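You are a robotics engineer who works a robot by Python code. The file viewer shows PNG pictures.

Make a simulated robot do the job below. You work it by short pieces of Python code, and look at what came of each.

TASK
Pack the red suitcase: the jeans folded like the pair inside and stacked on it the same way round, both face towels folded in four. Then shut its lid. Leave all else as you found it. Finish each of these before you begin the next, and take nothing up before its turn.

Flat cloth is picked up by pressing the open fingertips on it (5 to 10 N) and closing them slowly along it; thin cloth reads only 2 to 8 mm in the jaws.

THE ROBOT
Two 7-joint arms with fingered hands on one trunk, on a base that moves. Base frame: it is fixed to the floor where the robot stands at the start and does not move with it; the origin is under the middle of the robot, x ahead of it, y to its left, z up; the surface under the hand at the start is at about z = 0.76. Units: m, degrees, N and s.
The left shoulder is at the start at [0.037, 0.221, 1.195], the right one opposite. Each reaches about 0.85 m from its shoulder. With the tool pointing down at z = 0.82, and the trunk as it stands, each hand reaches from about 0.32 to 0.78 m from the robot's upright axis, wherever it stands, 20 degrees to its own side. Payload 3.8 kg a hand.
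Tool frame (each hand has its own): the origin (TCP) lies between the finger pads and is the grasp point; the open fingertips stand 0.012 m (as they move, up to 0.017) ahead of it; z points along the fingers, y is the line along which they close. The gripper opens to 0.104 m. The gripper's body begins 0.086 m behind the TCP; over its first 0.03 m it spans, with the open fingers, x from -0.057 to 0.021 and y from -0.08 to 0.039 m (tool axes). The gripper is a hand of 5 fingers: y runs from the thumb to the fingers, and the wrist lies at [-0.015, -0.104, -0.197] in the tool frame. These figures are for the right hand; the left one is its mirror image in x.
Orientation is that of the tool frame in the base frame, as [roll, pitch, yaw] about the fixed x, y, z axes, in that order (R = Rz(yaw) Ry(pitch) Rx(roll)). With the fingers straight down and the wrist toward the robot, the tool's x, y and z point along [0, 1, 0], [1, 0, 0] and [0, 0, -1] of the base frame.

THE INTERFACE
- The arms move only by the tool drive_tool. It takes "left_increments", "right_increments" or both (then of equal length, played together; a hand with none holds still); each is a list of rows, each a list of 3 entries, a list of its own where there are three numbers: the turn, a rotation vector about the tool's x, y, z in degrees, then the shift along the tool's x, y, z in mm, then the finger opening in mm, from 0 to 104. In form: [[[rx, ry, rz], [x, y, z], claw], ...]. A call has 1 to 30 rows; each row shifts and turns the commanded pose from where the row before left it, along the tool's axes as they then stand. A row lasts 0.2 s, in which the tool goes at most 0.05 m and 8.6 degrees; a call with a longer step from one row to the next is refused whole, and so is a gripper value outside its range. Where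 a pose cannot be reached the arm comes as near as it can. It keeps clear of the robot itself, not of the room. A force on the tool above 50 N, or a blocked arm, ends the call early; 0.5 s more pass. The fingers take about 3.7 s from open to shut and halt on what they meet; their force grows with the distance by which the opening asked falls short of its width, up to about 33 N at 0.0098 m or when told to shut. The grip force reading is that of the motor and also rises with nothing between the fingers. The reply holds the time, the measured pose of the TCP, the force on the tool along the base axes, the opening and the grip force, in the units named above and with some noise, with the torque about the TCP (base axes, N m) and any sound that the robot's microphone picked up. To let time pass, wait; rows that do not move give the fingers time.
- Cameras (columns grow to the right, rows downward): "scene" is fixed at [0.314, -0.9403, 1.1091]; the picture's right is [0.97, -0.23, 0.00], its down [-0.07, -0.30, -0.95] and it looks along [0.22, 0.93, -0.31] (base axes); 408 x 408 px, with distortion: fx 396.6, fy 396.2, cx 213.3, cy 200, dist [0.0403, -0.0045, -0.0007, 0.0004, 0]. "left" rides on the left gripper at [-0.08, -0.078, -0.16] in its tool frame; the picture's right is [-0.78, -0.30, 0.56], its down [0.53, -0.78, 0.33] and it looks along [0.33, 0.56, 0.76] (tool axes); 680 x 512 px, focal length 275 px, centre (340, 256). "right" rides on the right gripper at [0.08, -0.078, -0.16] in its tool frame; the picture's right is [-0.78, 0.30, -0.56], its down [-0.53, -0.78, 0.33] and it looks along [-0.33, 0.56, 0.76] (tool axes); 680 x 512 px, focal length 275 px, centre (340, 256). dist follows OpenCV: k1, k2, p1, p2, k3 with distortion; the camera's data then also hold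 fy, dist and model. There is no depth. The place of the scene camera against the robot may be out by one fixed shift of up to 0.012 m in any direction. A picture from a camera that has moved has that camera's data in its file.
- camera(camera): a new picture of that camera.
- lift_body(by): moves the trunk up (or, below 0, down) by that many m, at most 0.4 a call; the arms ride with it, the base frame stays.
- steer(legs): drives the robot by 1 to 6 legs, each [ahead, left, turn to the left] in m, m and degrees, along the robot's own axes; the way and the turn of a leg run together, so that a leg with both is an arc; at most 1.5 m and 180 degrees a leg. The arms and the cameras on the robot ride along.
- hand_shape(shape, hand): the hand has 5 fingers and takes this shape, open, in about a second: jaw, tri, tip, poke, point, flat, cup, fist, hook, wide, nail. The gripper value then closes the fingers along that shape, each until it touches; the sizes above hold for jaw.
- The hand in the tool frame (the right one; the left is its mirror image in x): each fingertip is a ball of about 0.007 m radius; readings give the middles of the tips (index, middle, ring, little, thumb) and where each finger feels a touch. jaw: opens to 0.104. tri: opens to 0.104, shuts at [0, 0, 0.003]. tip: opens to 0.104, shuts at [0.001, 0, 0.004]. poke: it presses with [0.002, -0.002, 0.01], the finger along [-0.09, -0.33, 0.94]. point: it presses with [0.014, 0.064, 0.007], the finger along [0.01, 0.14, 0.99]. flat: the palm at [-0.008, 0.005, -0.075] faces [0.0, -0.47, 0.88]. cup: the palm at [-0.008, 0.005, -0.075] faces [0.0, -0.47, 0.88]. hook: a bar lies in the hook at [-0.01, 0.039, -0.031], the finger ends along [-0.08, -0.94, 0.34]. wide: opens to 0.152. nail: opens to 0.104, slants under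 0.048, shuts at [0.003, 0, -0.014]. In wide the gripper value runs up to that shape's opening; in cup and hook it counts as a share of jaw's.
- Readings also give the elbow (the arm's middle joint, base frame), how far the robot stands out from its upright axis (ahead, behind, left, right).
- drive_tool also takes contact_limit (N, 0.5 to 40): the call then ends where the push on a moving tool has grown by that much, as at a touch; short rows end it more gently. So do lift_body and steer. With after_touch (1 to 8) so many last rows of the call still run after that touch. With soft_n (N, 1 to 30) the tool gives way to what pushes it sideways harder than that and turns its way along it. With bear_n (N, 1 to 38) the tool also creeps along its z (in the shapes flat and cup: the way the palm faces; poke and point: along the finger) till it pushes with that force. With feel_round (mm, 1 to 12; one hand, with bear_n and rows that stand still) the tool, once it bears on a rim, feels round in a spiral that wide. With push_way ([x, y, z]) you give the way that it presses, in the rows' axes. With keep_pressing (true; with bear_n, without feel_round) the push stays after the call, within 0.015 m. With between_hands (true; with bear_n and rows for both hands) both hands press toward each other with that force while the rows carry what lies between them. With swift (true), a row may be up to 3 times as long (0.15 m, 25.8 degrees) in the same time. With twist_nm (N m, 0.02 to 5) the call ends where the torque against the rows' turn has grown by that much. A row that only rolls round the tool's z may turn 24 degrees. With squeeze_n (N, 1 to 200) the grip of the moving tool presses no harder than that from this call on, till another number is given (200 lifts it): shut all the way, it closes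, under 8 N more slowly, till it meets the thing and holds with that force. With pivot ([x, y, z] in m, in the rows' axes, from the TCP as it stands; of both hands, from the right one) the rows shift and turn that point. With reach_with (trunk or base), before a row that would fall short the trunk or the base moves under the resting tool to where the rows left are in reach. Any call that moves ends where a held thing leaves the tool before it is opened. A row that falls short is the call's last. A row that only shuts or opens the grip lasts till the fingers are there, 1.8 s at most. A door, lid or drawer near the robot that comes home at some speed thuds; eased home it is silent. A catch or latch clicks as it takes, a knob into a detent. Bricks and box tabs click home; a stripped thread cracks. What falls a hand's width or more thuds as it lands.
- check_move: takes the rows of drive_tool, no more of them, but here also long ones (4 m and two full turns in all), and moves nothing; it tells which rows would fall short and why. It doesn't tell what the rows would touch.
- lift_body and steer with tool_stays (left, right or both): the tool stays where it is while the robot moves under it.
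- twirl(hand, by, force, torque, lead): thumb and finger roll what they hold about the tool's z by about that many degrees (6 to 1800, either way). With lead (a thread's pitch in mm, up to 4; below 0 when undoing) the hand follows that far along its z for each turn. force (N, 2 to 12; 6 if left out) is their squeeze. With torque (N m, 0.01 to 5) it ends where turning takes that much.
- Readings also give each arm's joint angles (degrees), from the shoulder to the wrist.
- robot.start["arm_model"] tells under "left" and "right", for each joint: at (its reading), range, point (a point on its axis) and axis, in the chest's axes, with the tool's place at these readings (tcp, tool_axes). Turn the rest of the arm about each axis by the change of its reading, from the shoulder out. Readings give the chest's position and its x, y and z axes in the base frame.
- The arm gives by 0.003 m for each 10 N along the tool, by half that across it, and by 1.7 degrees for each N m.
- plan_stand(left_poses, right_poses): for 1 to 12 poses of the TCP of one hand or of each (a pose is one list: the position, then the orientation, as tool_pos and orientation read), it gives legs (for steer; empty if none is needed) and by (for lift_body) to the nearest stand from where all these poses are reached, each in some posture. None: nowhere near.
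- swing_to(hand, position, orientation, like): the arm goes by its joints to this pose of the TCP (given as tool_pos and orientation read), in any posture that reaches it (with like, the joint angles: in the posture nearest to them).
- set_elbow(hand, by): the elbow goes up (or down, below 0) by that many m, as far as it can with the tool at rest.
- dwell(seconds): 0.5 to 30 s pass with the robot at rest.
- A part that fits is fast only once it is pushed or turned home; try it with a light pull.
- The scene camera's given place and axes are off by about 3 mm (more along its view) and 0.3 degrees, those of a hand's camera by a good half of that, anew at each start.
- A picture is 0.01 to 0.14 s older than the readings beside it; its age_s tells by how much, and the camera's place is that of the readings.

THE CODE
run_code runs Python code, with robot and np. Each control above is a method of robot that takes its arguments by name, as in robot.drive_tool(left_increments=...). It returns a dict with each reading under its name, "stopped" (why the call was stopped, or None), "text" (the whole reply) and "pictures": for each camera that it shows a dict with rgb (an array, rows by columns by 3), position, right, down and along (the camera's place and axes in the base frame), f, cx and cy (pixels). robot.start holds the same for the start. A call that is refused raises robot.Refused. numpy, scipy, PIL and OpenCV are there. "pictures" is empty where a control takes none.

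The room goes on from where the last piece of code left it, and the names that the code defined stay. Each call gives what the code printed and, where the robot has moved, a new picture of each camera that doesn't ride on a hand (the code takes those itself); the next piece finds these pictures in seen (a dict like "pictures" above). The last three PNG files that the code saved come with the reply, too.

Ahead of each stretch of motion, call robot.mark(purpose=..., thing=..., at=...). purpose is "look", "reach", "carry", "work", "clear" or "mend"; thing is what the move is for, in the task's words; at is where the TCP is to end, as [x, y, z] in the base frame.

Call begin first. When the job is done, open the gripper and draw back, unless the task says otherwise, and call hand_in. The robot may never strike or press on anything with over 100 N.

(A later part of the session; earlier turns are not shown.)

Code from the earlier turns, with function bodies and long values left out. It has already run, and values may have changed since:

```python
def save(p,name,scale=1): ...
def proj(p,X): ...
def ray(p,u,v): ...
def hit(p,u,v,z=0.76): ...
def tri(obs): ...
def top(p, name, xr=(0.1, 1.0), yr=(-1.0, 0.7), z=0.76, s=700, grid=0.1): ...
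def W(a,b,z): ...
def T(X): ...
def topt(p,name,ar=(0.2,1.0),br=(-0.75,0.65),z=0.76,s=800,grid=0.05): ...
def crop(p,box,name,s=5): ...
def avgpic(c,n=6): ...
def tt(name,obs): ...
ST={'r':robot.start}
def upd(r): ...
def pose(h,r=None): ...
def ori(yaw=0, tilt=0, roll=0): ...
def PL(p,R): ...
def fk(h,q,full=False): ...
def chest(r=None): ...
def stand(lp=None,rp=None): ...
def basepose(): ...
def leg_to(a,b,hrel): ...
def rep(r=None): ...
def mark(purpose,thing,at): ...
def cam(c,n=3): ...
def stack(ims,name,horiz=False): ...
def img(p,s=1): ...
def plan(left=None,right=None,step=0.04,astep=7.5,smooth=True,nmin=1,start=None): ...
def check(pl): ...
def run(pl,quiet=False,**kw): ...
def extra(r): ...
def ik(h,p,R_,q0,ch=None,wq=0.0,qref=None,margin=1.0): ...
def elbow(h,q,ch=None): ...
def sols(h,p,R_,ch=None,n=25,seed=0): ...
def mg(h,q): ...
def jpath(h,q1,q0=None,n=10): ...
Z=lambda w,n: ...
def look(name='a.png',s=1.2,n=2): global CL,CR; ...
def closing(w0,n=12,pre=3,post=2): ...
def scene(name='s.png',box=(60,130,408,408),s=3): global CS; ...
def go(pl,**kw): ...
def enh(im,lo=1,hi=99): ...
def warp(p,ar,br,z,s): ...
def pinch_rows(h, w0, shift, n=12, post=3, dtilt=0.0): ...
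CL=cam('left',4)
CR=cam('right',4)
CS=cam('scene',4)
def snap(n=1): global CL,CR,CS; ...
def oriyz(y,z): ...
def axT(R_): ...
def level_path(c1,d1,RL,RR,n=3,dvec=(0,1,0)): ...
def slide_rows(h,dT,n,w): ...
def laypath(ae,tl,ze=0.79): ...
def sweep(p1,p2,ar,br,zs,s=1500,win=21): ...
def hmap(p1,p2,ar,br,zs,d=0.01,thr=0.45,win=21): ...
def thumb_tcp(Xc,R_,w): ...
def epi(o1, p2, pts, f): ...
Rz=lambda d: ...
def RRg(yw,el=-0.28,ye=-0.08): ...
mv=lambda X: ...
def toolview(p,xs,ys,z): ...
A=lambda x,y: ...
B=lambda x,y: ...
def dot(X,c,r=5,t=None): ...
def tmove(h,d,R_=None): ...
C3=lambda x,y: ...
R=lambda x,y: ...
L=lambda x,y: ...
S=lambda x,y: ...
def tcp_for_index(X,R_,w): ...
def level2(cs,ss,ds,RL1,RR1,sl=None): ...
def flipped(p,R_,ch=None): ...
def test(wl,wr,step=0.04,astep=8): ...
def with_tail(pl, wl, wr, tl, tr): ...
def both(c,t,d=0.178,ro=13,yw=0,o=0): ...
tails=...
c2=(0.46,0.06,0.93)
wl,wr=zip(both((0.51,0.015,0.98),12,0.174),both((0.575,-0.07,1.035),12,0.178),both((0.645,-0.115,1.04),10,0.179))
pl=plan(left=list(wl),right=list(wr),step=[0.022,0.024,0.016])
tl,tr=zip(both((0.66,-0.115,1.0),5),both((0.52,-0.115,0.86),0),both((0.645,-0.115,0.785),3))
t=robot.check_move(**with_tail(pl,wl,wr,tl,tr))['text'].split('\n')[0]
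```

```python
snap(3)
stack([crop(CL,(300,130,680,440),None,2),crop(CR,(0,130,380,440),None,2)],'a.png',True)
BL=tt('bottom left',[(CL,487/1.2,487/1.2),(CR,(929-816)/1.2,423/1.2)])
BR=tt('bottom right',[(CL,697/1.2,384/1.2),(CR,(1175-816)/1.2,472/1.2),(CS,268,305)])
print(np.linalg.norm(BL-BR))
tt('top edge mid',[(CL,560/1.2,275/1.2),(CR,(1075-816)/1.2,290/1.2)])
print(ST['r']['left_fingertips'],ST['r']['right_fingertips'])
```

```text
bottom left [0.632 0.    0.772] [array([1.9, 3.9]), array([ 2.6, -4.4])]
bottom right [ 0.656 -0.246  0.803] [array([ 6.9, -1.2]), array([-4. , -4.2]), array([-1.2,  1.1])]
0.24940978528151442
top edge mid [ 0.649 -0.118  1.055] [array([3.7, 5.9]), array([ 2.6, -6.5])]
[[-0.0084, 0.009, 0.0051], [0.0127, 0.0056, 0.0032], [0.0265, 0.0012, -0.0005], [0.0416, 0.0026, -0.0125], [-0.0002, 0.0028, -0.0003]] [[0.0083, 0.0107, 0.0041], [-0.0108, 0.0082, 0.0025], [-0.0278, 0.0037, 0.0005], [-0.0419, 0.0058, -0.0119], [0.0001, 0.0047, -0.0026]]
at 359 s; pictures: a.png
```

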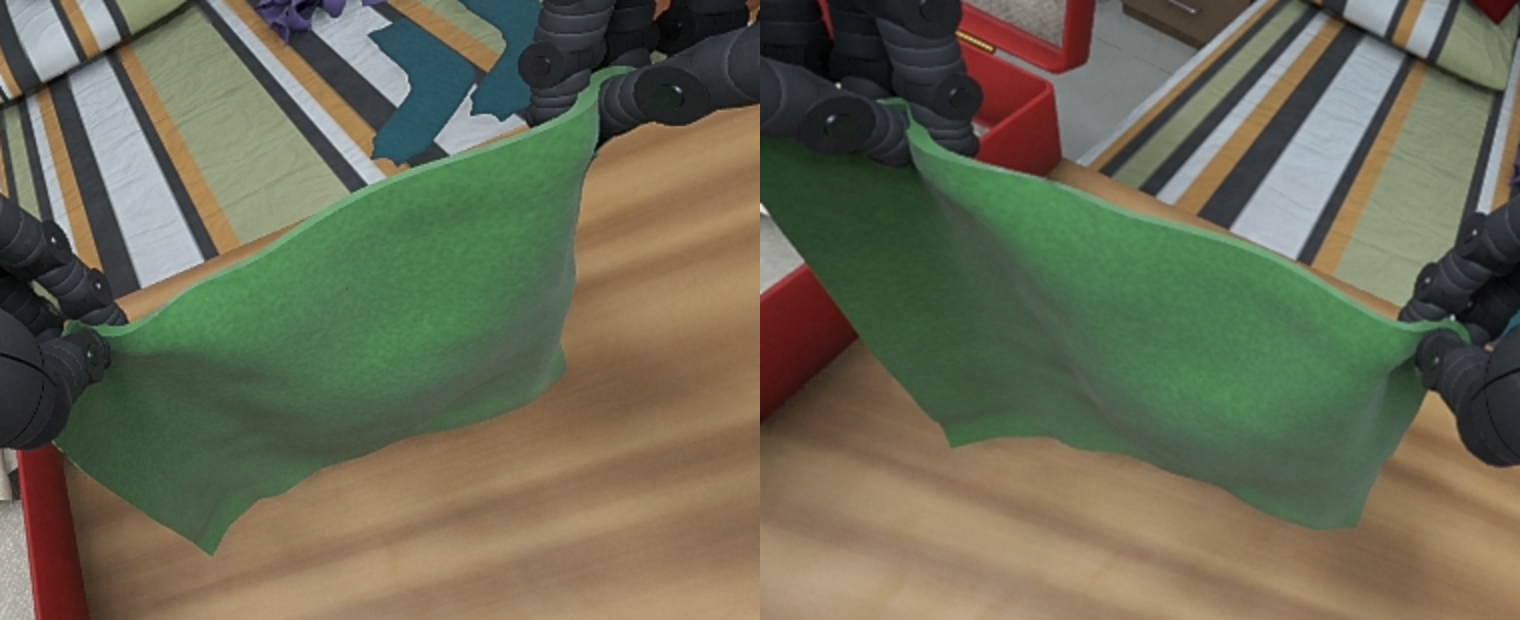

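```python
crop(CS,(240,130,310,315),'s.png',6)
L=lambda x,y:(CL,300+x/2,130+y/2);R=lambda x,y:(CR,(x-760)/2,130+y/2)
tt('BL s+l',[(CS,260.5,242),L(213,555)]);tt('BL s+r',[(CS,260.5,242),R(952,448)])
tt('BR s+l',[(CS,268,305),L(565,372)]);tt('BR s+r',[(CS,268,305),R(1358,526)])
pL,RL=pose('left');pR,RR=pose('right')
print('R thumb in L',(proj(CL,pR+RR.apply(ST['r']['right_fingertips'][4]))-[300,130])*2,' R index',(proj(CL,pR+RR.apply(ST['r']['right_fingertips'][0]))-[300,130])*2)
print('L thumb in R',(proj(CR,pL+RL.apply(ST['r']['left_fingertips'][4]))-[0,130])*2+[760,0],' L index',(proj(CR,pL+RL.apply(ST['r']['left_fingertips'][0]))-[0,130])*2+[760,0])
```

```text
BL s+l [ 0.63  -0.003  0.791] [array([ 0.8, -0.2]), array([0.7, 1.3])]
BL s+r [ 0.625 -0.011  0.793] [array([-1.6,  0.4]), array([ 1.4, -2.9])]
BR s+l [ 0.659 -0.244  0.804] [array([ 1.2, -0.2]), array([1.2, 1.1])]
BR s+r [ 0.655 -0.251  0.807] [array([-2.2,  0.4]), array([ 0.4, -2.4])]
R thumb in L [634.72034844 110.84033878]  R index [579.15938712 121.10283419]
L thumb in R [886.22993454 106.7942146 ]  L index [940.18326568 113.74296803]
at 359 s; pictures: s.png
```

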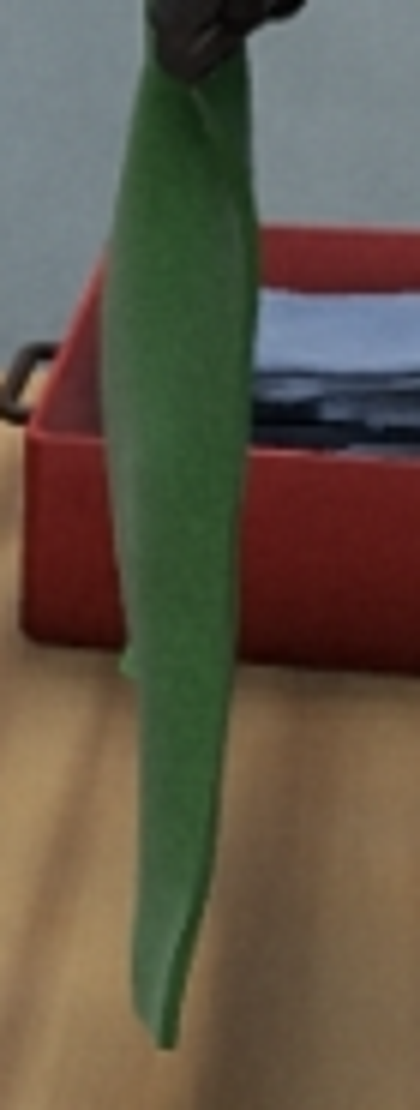

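```python
def bothz(c,t,dz=0.010,**k):
    l,r_=both(c,t,**k);return (l[0]+W(0,0,dz/2),l[1],l[2]),(r_[0]-W(0,0,dz/2),r_[1],r_[2])
wl,wr=zip(bothz((0.652,-0.115,1.012),8,d=0.179),bothz((0.63,-0.115,0.996),6,d=0.179),bothz((0.585,-0.115,0.982),4,d=0.179),bothz((0.555,-0.115,0.958),3,d=0.179))
pl=plan(left=list(wl),right=list(wr),step=[0.01,0.008,0.011,0.013])
mark('work','green face towel',wl[-1][0])
r=go(pl); assert r is not None
look(n=1); crop(cam('scene',2),(170,130,330,330),'s.png',5);
```

```text
t 362.7 stopped None base (array([ 0.038, -0.061]), np.float64(0.3)) chest [ 0.043 -0.063  1.17 ] pitch 7.0
  left [ 0.5541 -0.0247  0.9629] [176.9, 13.1, 65.3] F [-0.   0.1 -0.5] w 0.0 gf 33.3 q [53.2, 29.0, -46.0, 116.1, 30.4, -89.3, 60.1] elb [0.29 0.28 0.99]
  right [ 0.5542 -0.2042  0.9528] [177.1, -13.1, 65.6] F [-0.   0.8  0. ] w 0.0027 gf 32.8 q [31.4, 26.0, -16.5, 121.2, 27.9, -92.2, 36.0] elb [ 0.22 -0.4   0.93]
   > left joints allow a turn about the tool's z of: [220.0, -110.0]
   > right joints allow a turn about the tool's z of: [40.0, -210.0]
   > stops so far: 1
at 363 s; pictures: scene, a.png, s.png
```

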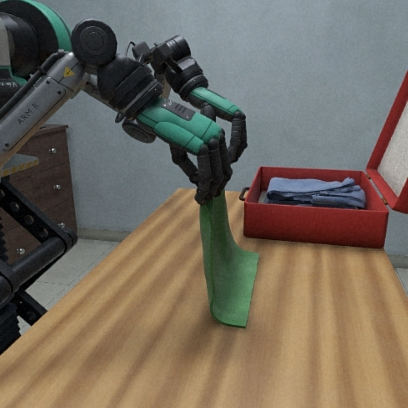

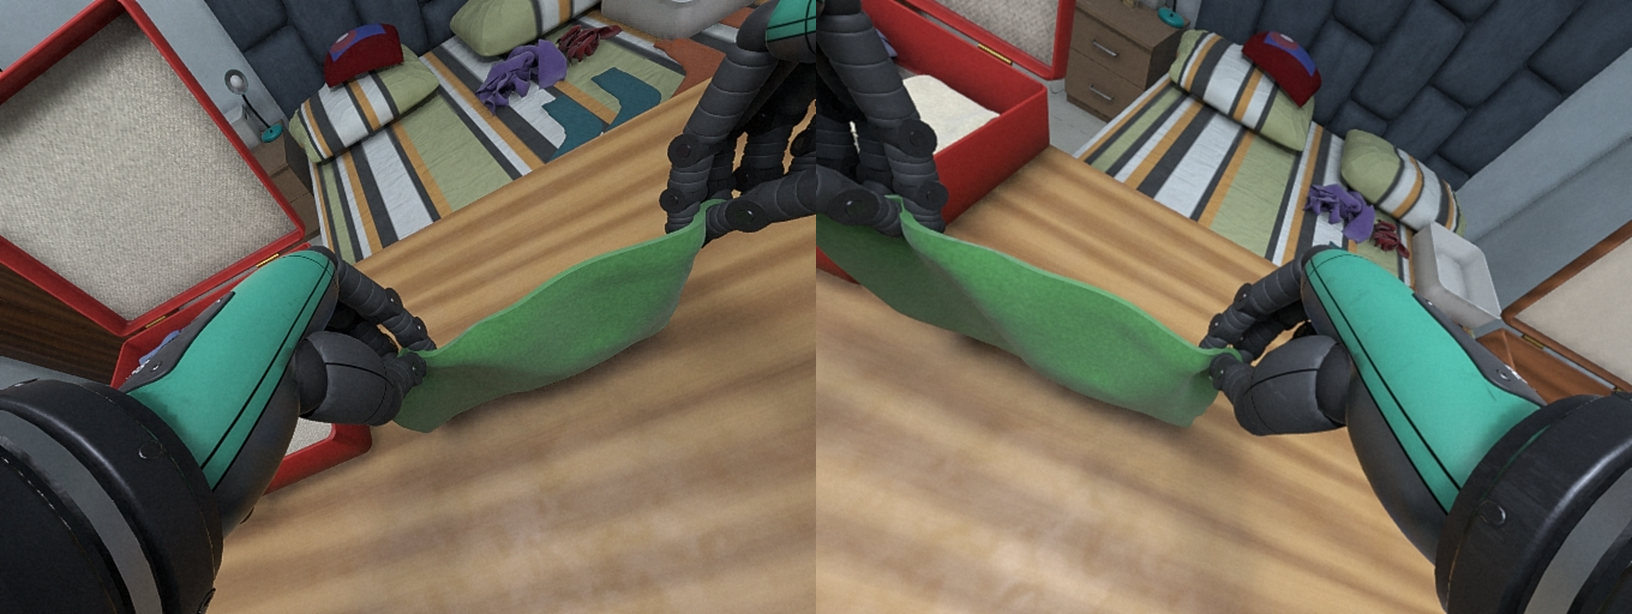

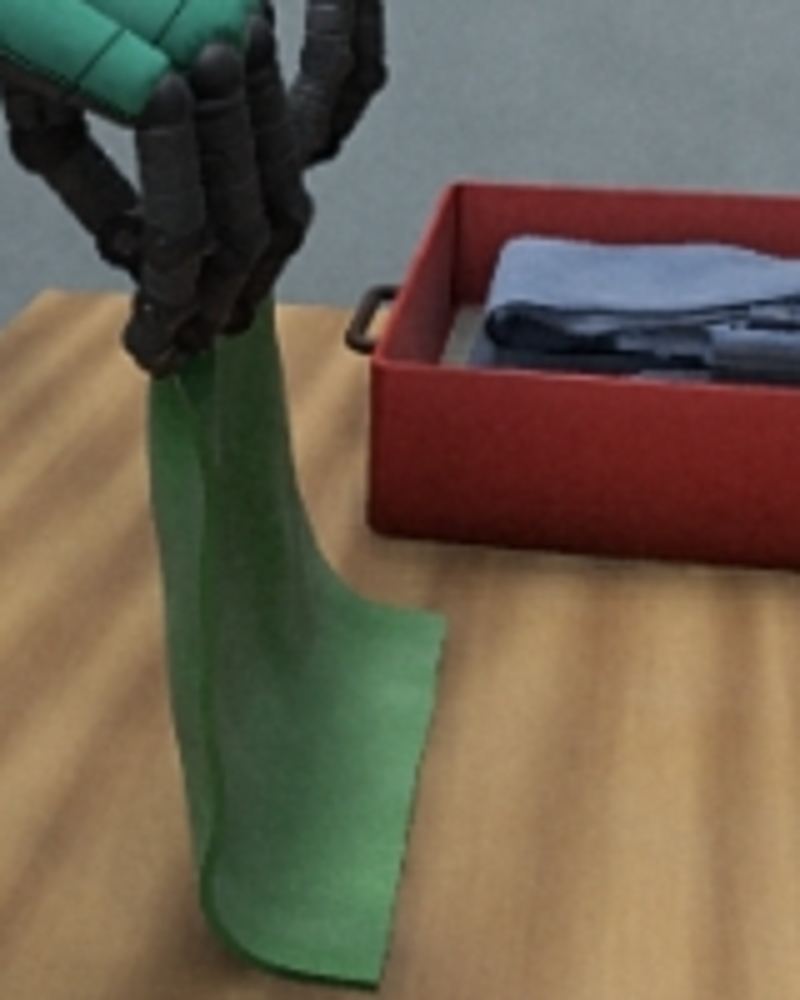

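```python
CS=cam('scene',2)
print(np.round(T(hit(CS,170+445/5,130+618/5,0.761)),3),np.round(T(hit(CS,170+378/5,130+980/5,0.759)),3))
wl,wr=zip(bothz((0.51,-0.115,0.913),0,d=0.179),bothz((0.478,-0.115,0.872),-4,d=0.179),bothz((0.52,-0.115,0.862),-8,d=0.179),bothz((0.565,-0.115,0.835),-10,0.008,d=0.179))
pl=plan(left=list(wl),right=list(wr),step=[0.015,0.012,0.012,0.012])
mark('work','green face towel',wl[-1][0])
r=go(pl); assert r is not None
look(n=2); crop(cam('scene',2),(150,170,310,350),'s.png',6);
```

```text
[0.625 0.006 0.761] [ 0.626 -0.234  0.759]
t 367.8 stopped None base (array([ 0.038, -0.061]), np.float64(0.3)) chest [ 0.044 -0.063  1.169] pitch 7.0
  left [ 0.5651 -0.0247  0.8386] [-169.9, 13.0, 65.7] F [-0.2 -0.1 -0.3] w 0.0 gf 32.7 q [48.1, 26.4, -49.6, 99.0, 35.1, -79.1, 52.9] elb [0.27 0.27 0.97]
  right [ 0.5665 -0.2048  0.8317] [-170.2, -13.1, 65.4] F [0.1 0.9 0.4] w 0.0025 gf 32.6 q [29.0, 23.8, -20.2, 103.3, 30.5, -84.3, 29.4] elb [ 0.21 -0.39  0.92]
   > left joints allow a turn about the tool's z of: [130.0, -120.0]
   > right joints allow a turn about the tool's z of: [60.0, -130.0]
   > stops so far: 1
at 368 s; pictures: scene, a.png, s.png
```

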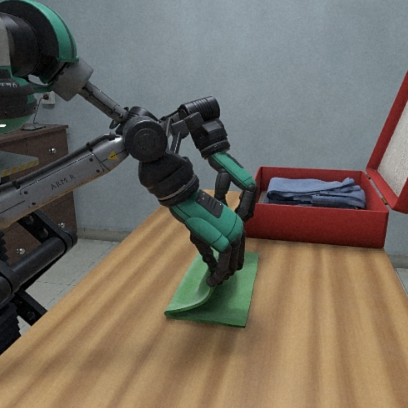

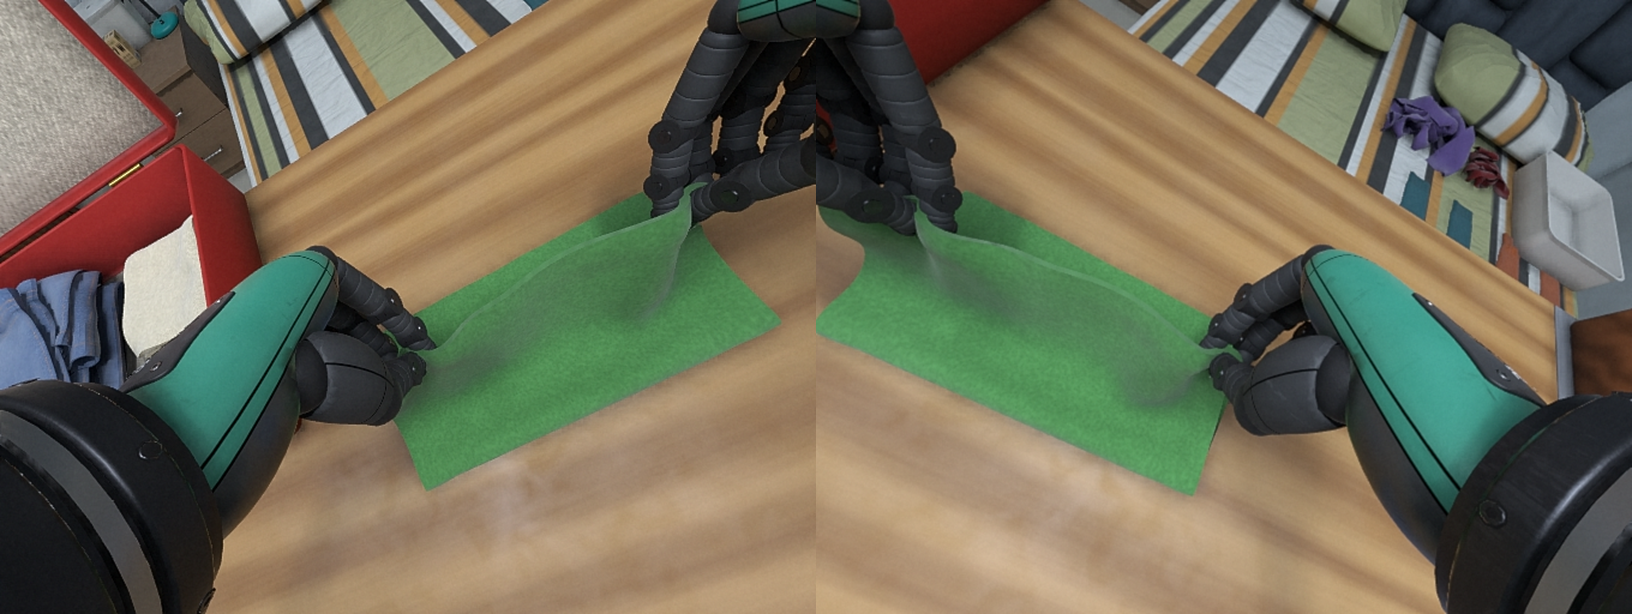

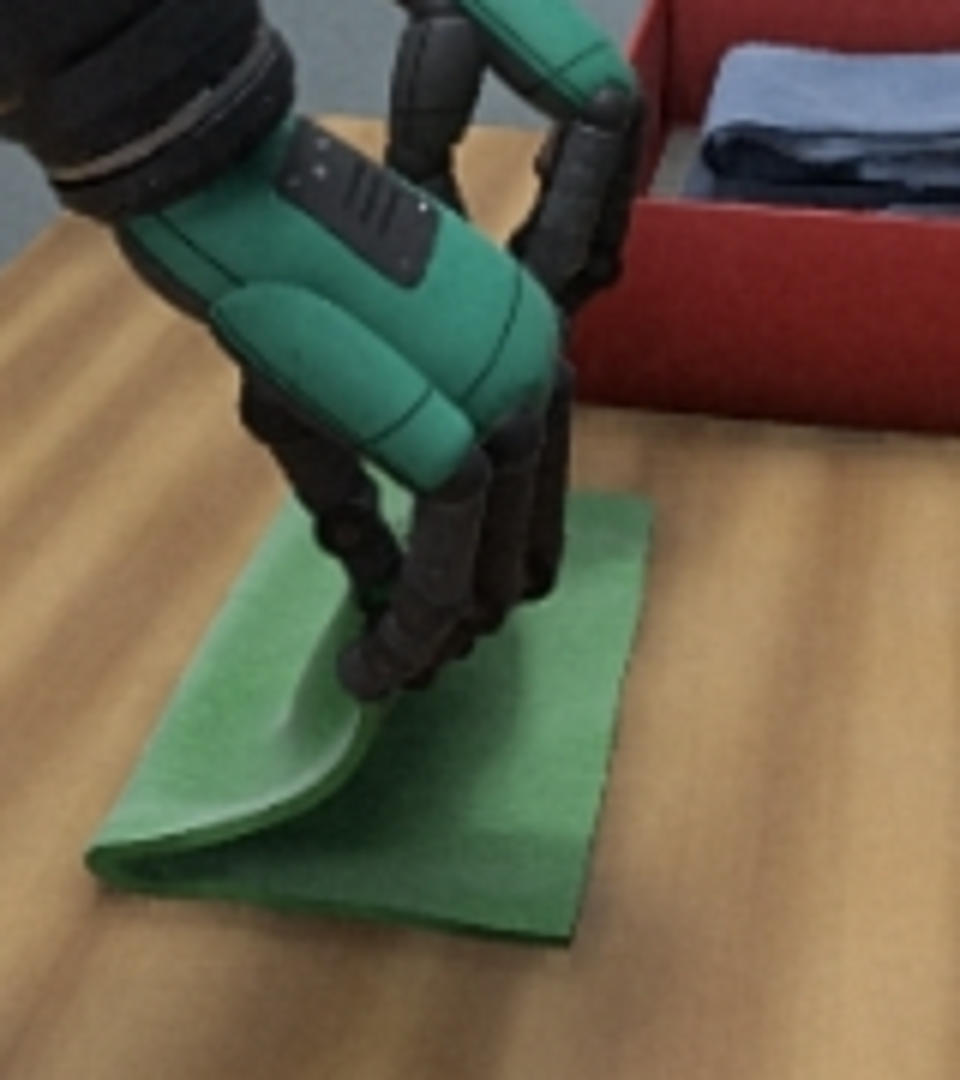

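```python
CS=cam('scene',3)
S=lambda x,y:(CS,150+x/6,170+y/6)
for n,o,z in [('far R',S(570,938),0.759),('far L',S(655,497),0.761),('fold R',S(86,862),0.765)]: print(n,np.round(T(hit(*o,z)),3))
stack([topt(CL,None,(0.46,0.68),(-0.28,0.06),0.765,2500,0.02),topt(CR,None,(0.46,0.68),(-0.28,0.06),0.758,2500,0.02)],'t.png',True);
```

```text
far R [ 0.626 -0.235  0.759]
far L [0.625 0.009 0.761]
fold R [ 0.505 -0.236  0.765]
at 368 s; pictures: t.png
```

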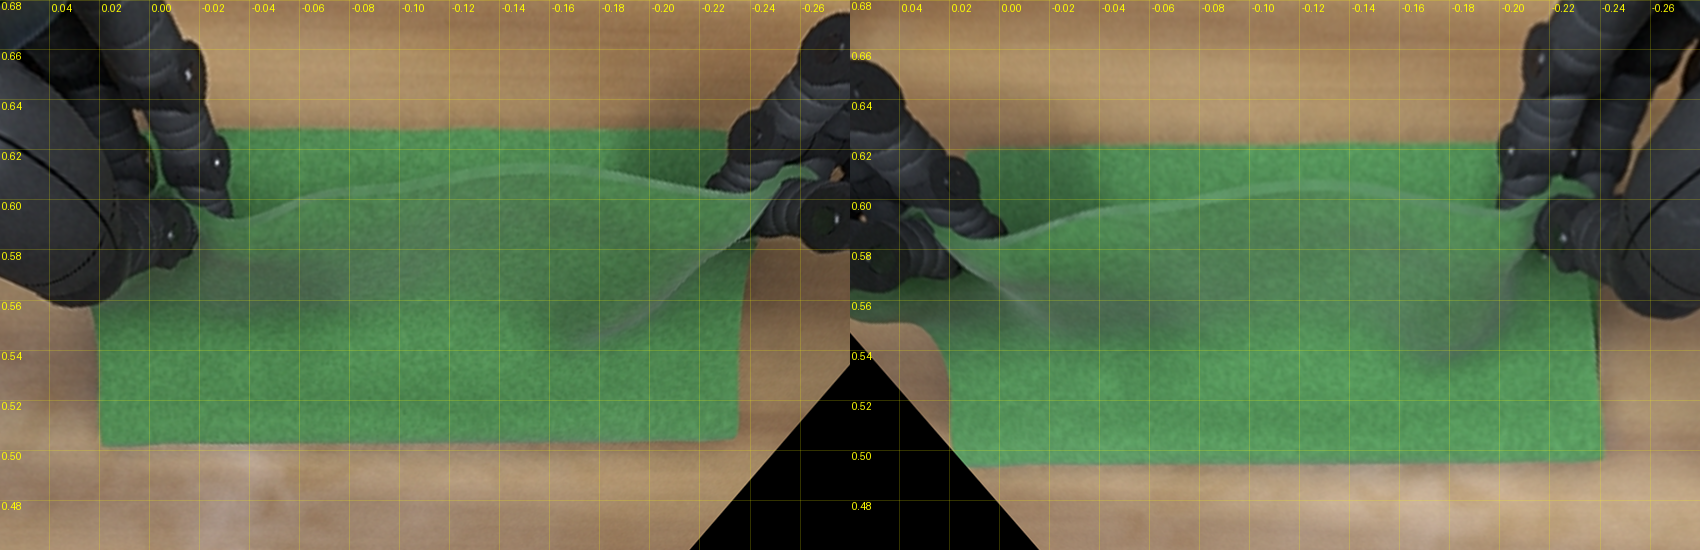

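```python
pl=plan(left=[(W(0.592,-0.0245,0.808),ori(0,-5,-11.5),0),(W(0.604,-0.024,0.7805),ori(0,4,-10),0)],
        right=[(W(0.582,-0.2055,0.801),ori(0,-5,11.5),0),(W(0.589,-0.206,0.7735),ori(0,4,10),0)],step=[0.011,0.007])
mark('work','green face towel',W(0.604,-0.024,0.7805))
r=go(pl); assert r is not None
snap(2);crop(CS,(150,200,310,350),'s.png',6)
stack([topt(CL,None,(0.46,0.68),(-0.28,0.06),0.768,2500,0.02),topt(CR,None,(0.46,0.68),(-0.28,0.06),0.761,2500,0.02)],'t.png',True);
```

```text
t 370.1 stopped None base (array([ 0.038, -0.061]), np.float64(0.3)) chest [ 0.044 -0.063  1.169] pitch 7.0
  left [ 0.6034 -0.0241  0.7811] [176.3, 9.8, 65.6] F [0.  0.  0.1] w 0.0 gf 33.1 q [43.2, 24.6, -54.4, 93.1, 15.4, -64.1, 58.1] elb [0.26 0.26 0.95]
  right [ 0.5883 -0.2058  0.7737] [176.0, -9.8, 65.4] F [0.  0.2 0.5] w 0.0025 gf 33.1 q [20.4, 23.3, -23.2, 101.7, 15.4, -63.6, 32.1] elb [ 0.17 -0.39  0.9 ]
   > left joints allow a turn about the tool's z of: [130.0, -120.0]
   > right joints allow a turn about the tool's z of: [170.0, -150.0]
   > stops so far: 1
at 370 s; pictures: scene, s.png, t.png
```

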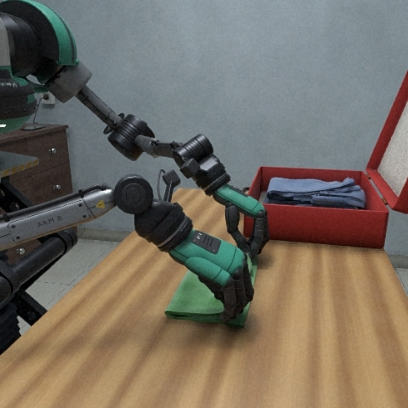

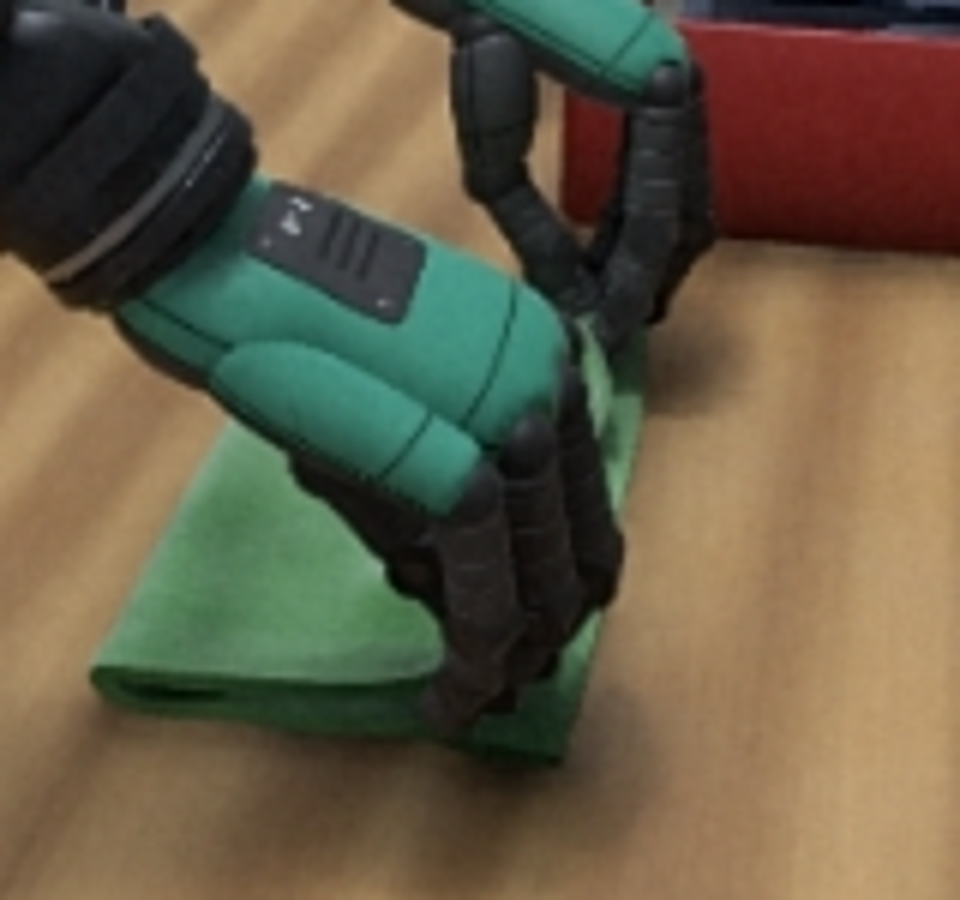

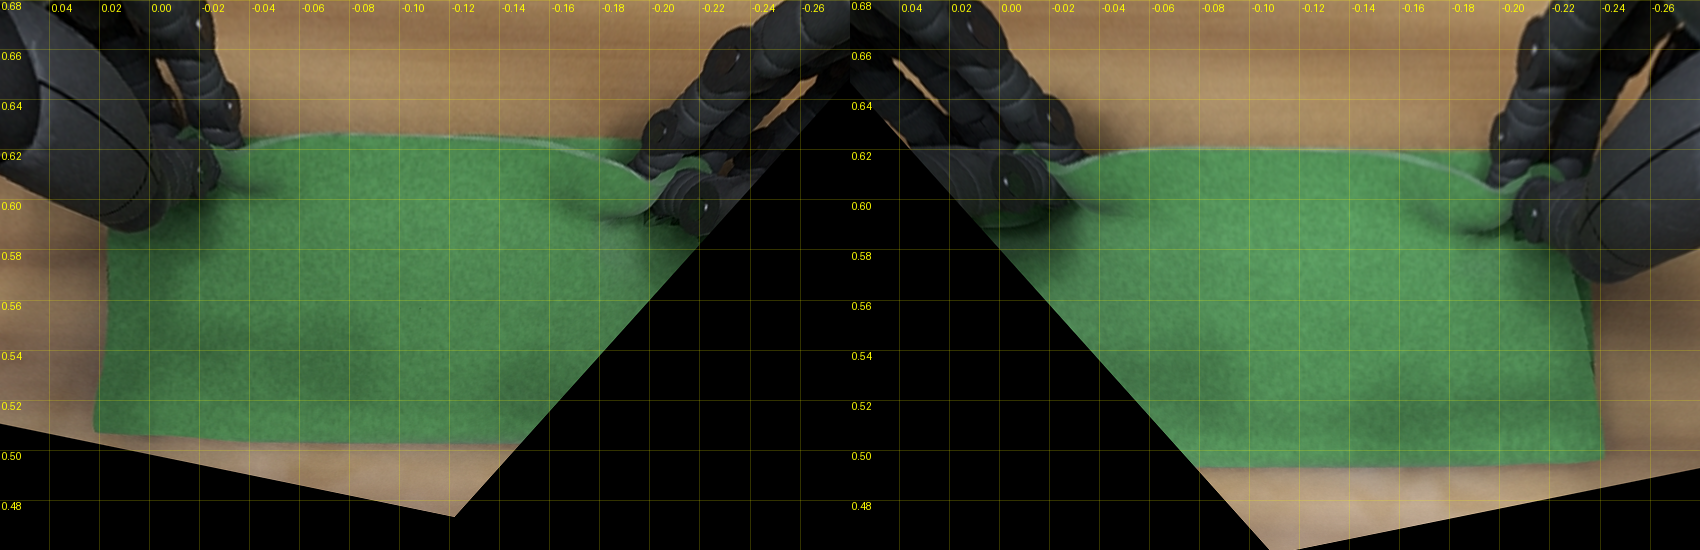

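```python
pl=plan(left=[(W(0.612,-0.024,0.7805),ori(0,6,-10),9),(W(0.628,-0.024,0.783),ori(0,9,-10),30),(W(0.628,-0.024,0.81),ori(0,9,-8),36),(W(0.60,-0.05,0.85),ori(-45,3,0),52),(W(0.56,-0.09,0.83),ori(-90,0,0),66)],
        right=[(W(0.598,-0.206,0.7735),ori(0,6,10),10),(W(0.615,-0.206,0.776),ori(0,9,10),32),(W(0.615,-0.208,0.803),ori(0,9,9),36),(W(0.585,-0.28,0.87),ori(20,12,4),40),(W(0.52,-0.33,0.90),ori(45,18,0),40)],step=[0.004,0.004,0.009,0.02,0.02])
mark('clear','green face towel',W(0.56,-0.09,0.83))
r=go(pl); assert r is not None
snap(3);crop(CS,(150,200,310,350),'s.png',6)
stack([topt(CL,None,(0.46,0.68),(-0.28,0.06),0.768,2500,0.02),topt(CR,None,(0.46,0.68),(-0.28,0.06),0.761,2500,0.02)],'t.png',True)
stack([img(CL,1.2),img(CR,1.2)],'a.png',True);
```

```text
t 375.9 stopped None base (array([ 0.038, -0.061]), np.float64(0.3)) chest [ 0.044 -0.063  1.169] pitch 7.0
  left [ 0.5597 -0.0899  0.8301] [179.8, -0.2, -24.8] F [ 0.   0.1 -0.4] w 0.0643 gf 0.1 q [63.3, 19.1, -61.9, 74.1, 82.5, -68.6, -49.4] elb [0.33 0.23 1.02]
  right [ 0.5208 -0.331   0.8994] [162.0, 0.0, 110.7] F [-0.4  0.5 -0.3] w 0.0398 gf 0.2 q [1.9, 55.7, 5.4, 113.5, 86.3, -54.3, -34.6] elb [ 0.1  -0.53  1.  ]
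   > left joints allow a turn about the tool's z of: [50.0, -150.0]
   > right joints allow a turn about the tool's z of: [120.0, -160.0]
   > stops so far: 1
at 376 s; pictures: scene, s.png, t.png, a.png
```

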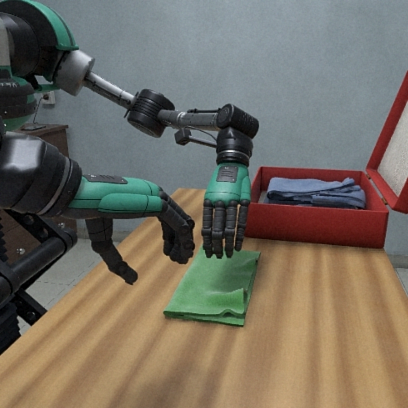

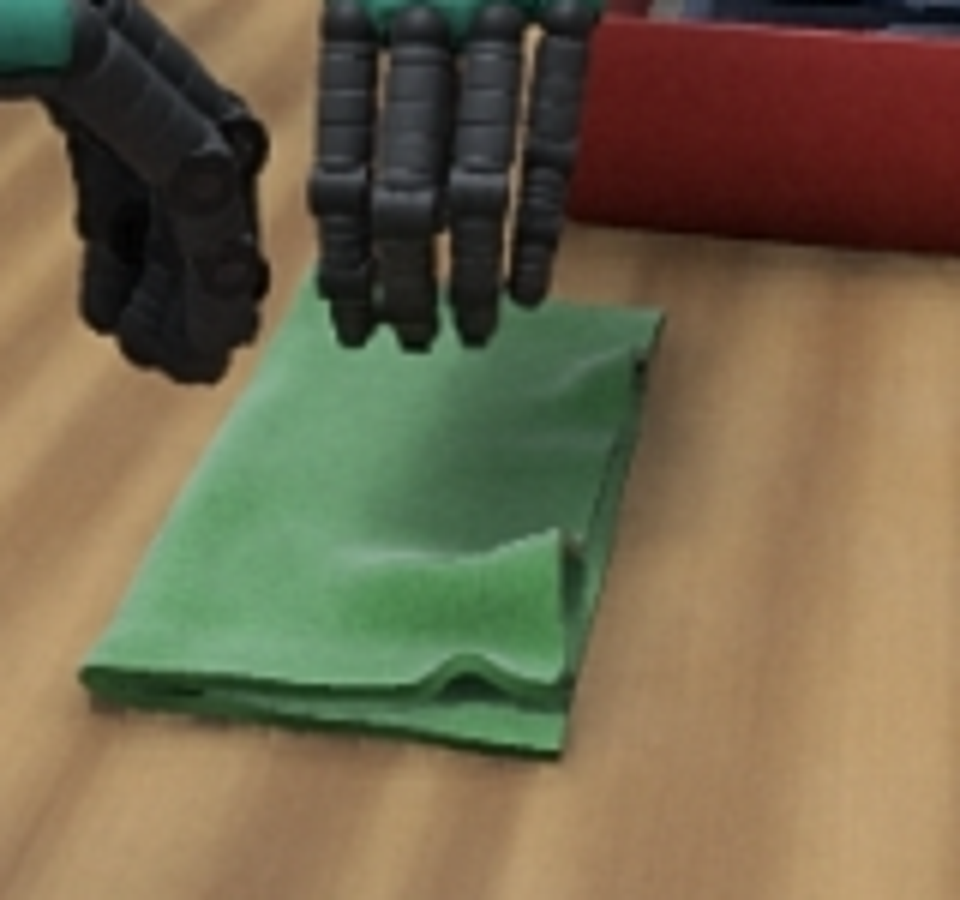

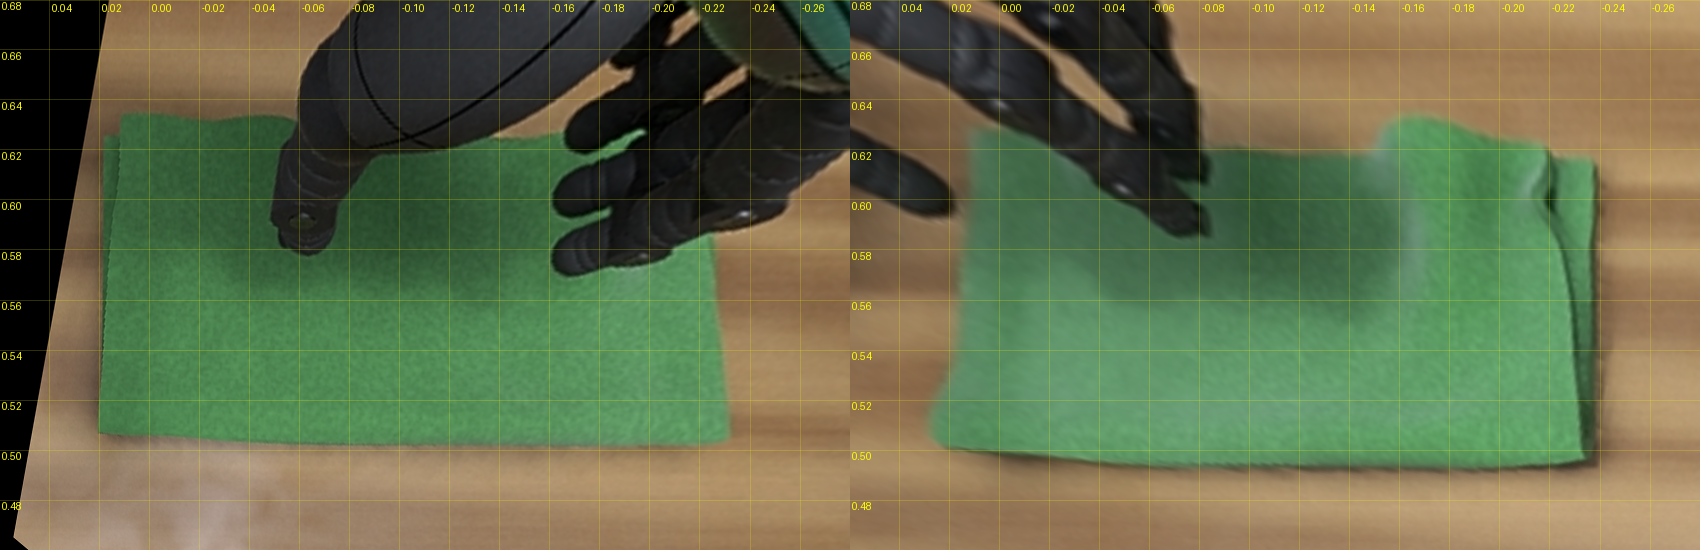

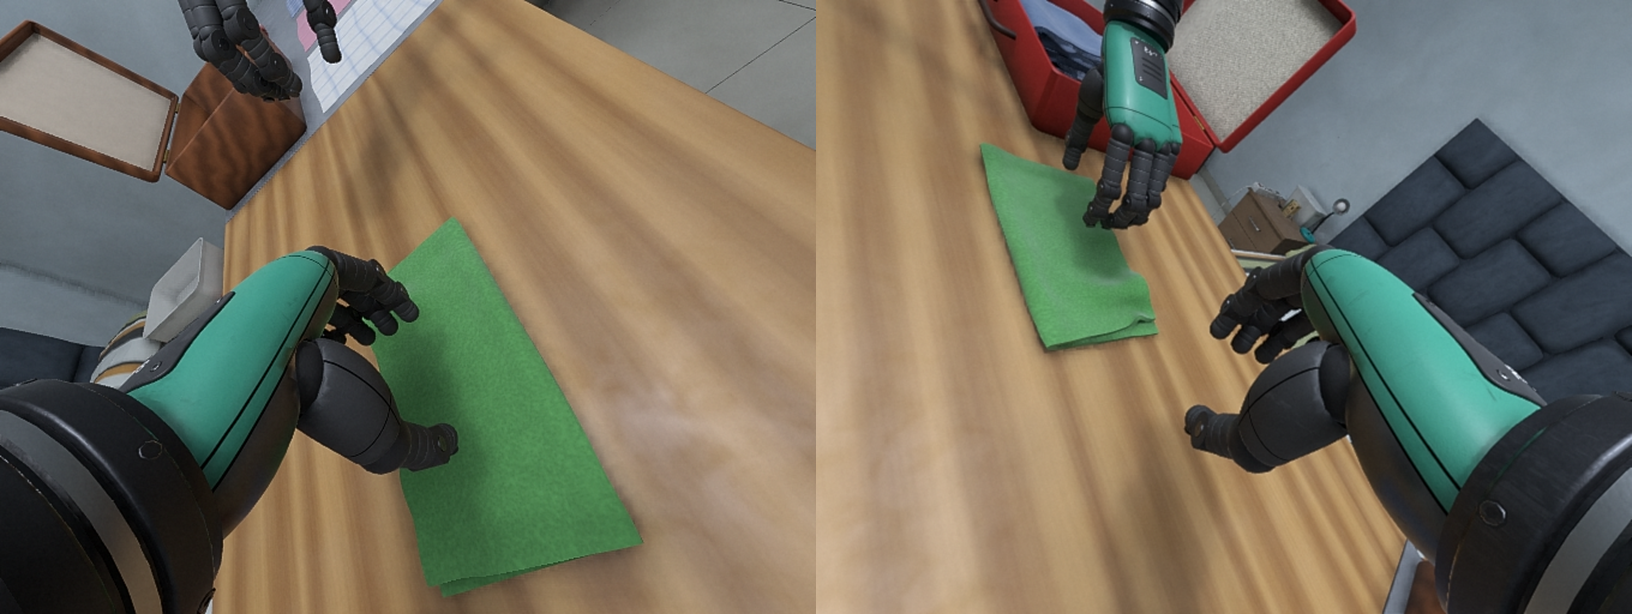

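```python
RO=ori(-90,0,0)
mark('reach','green face towel',W(0.560,-0.0965,0.777))
r=go(plan(left=[(W(0.560,-0.095,0.805),RO,66),(W(0.560,-0.0965,0.785),RO,66)],step=[0.014,0.008]),quiet=True)
assert r is not None and not r['stopped']
mark('work','green face towel',W(0.560,-0.0965,0.776))
r=run({'left_increments':Z(66,4)+pinch_rows('left',66,0.0,18)},bear_n=7,squeeze_n=14)
print(r['left_fingertips'])
snap(2);crop(CS,(150,200,310,350),'s.png',6)
stack([img(CL,1.2),img(CR,1.2)],'a.png',True);
```

```text
t 384.7 stopped None base (array([ 0.038, -0.061]), np.float64(0.3)) chest [ 0.043 -0.063  1.169] pitch 7.0
  left [ 0.5606 -0.0977  0.7756] [179.9, -0.3, -24.3] F [-0.7 -1.3  6.9] w 0.0156 gf 13.9 q [59.7, 15.5, -62.9, 66.9, 80.7, -64.1, -54.3] elb [0.32 0.21 1.  ]
  right [ 0.5204 -0.3309  0.9003] [162.0, -0.1, 110.6] F [-0.4  0.6 -0.1] w 0.0398 gf 0.0 q [2.1, 55.7, 5.3, 113.4, 86.3, -54.4, -34.4] elb [ 0.1  -0.53  1.  ]
   > left_mean force: [-0.53, -0.5, 6.1]
   > right_mean force: [-0.16, 0.61, -0.22]
   > left joints allow a turn about the tool's z of: [40.0, -160.0]
   > stops so far: 1
[[-0.0062, 0.0135, 0.0036], [0.0116, 0.0151, 0.0032], [0.0271, 0.012, 0.0009], [0.0427, 0.0136, -0.0119], [0.0002, -0.0079, 0.001]]
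at 385 s; pictures: scene, s.png, a.png
```

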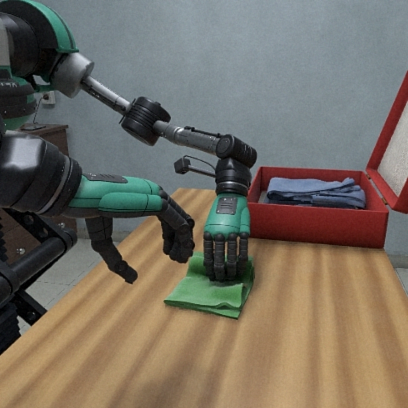

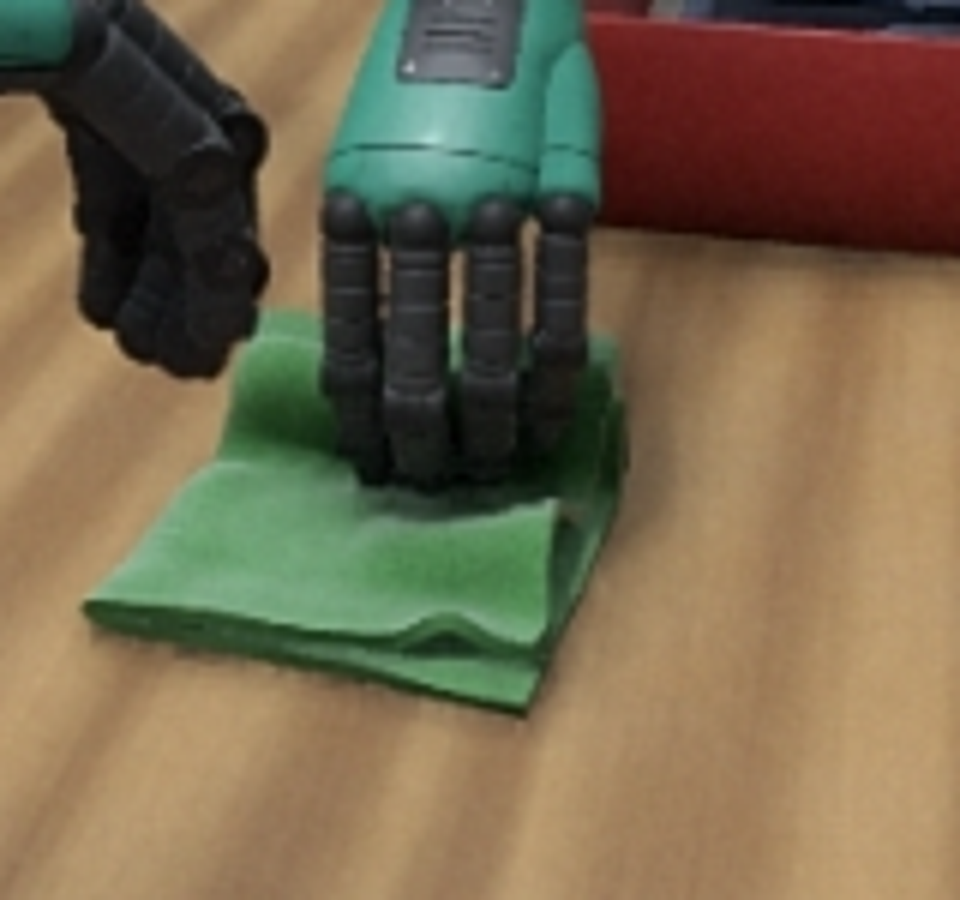

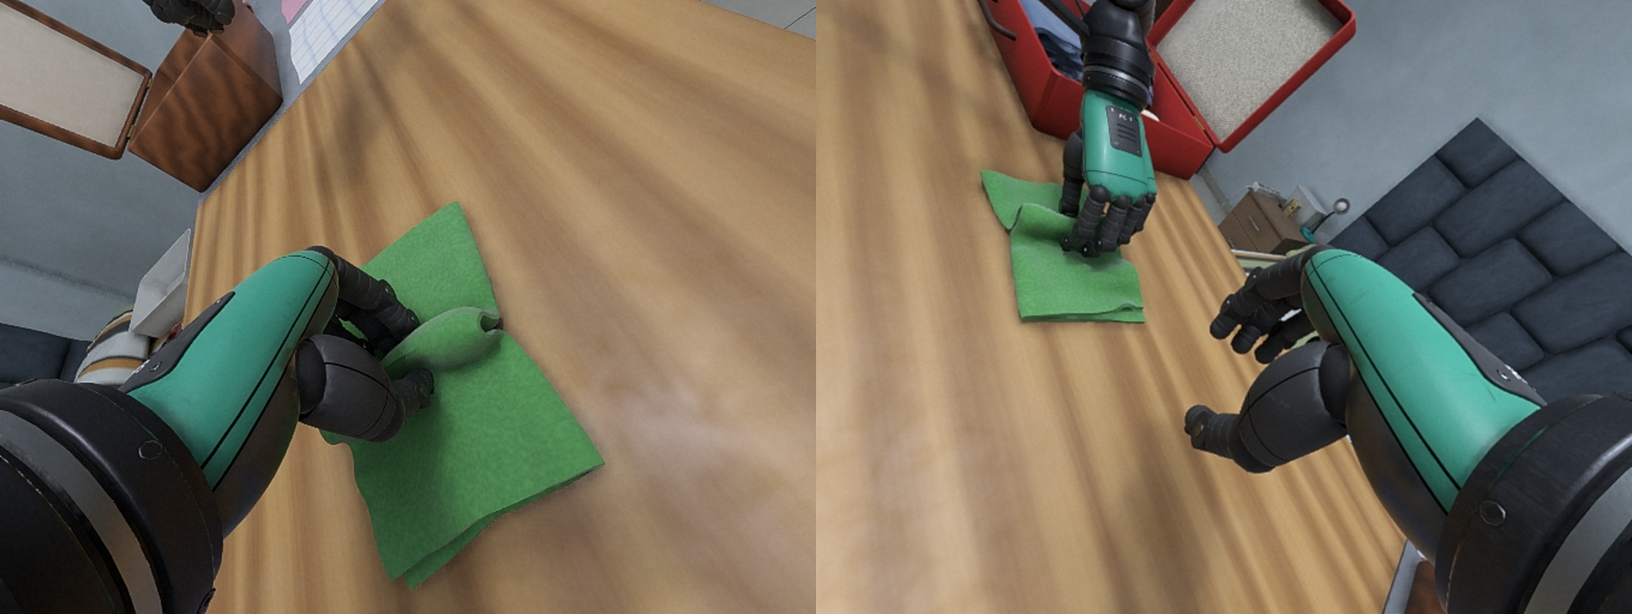

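```python
mark('carry','green face towel',W(0.622,0.195,0.985))
pl=plan(left=[(W(0.560,-0.097,0.82),ori(-90,0,0),0),(W(0.563,-0.092,0.905),ori(-83,0,0),0),(W(0.595,0.03,0.985),ori(-40,0,0),0),(W(0.62,0.17,0.99),ori(-4,0,0),0),(W(0.622,0.195,0.985),ori(0,0,0),0)],step=[0.012,0.02,0.025,0.025,0.008])
r=go(pl); assert r is not None
for i in range(12): snap(1)
snap(2)
stack([crop(CL,(230,230,560,500),None,3),crop(CS,(225,100,325,215),None,7)],'a.png',True)
img(CR,1.5).save('b.png');print(r['left_fingertips'])
```

```text
t 390.0 stopped None base (array([ 0.038, -0.061]), np.float64(0.3)) chest [ 0.044 -0.063  1.169] pitch 7.0
  left [0.6232 0.1956 0.9816] [-179.5, -0.4, 65.6] F [-0.2  0.  -0.6] w 0.0127 gf 13.9 q [66.5, 53.3, -48.6, 100.9, 52.5, -79.3, 36.6] elb [0.26 0.38 1.08]
  right [ 0.5211 -0.3307  0.8997] [162.0, -0.1, 110.6] F [-0.3  0.3  0.1] w 0.0398 gf 0.0 q [2.1, 55.7, 5.3, 113.4, 86.3, -54.4, -34.4] elb [ 0.1  -0.53  1.  ]
   > left joints allow a turn about the tool's z of: [120.0, -140.0]
   > stops so far: 1
[[-0.0058, 0.0125, 0.0032], [0.0097, 0.0151, 0.0036], [0.028, 0.0098, -0.0003], [0.0418, 0.0124, -0.012], [0.0038, -0.0082, 0.0009]]
at 393 s; pictures: scene, a.png, b.png
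```

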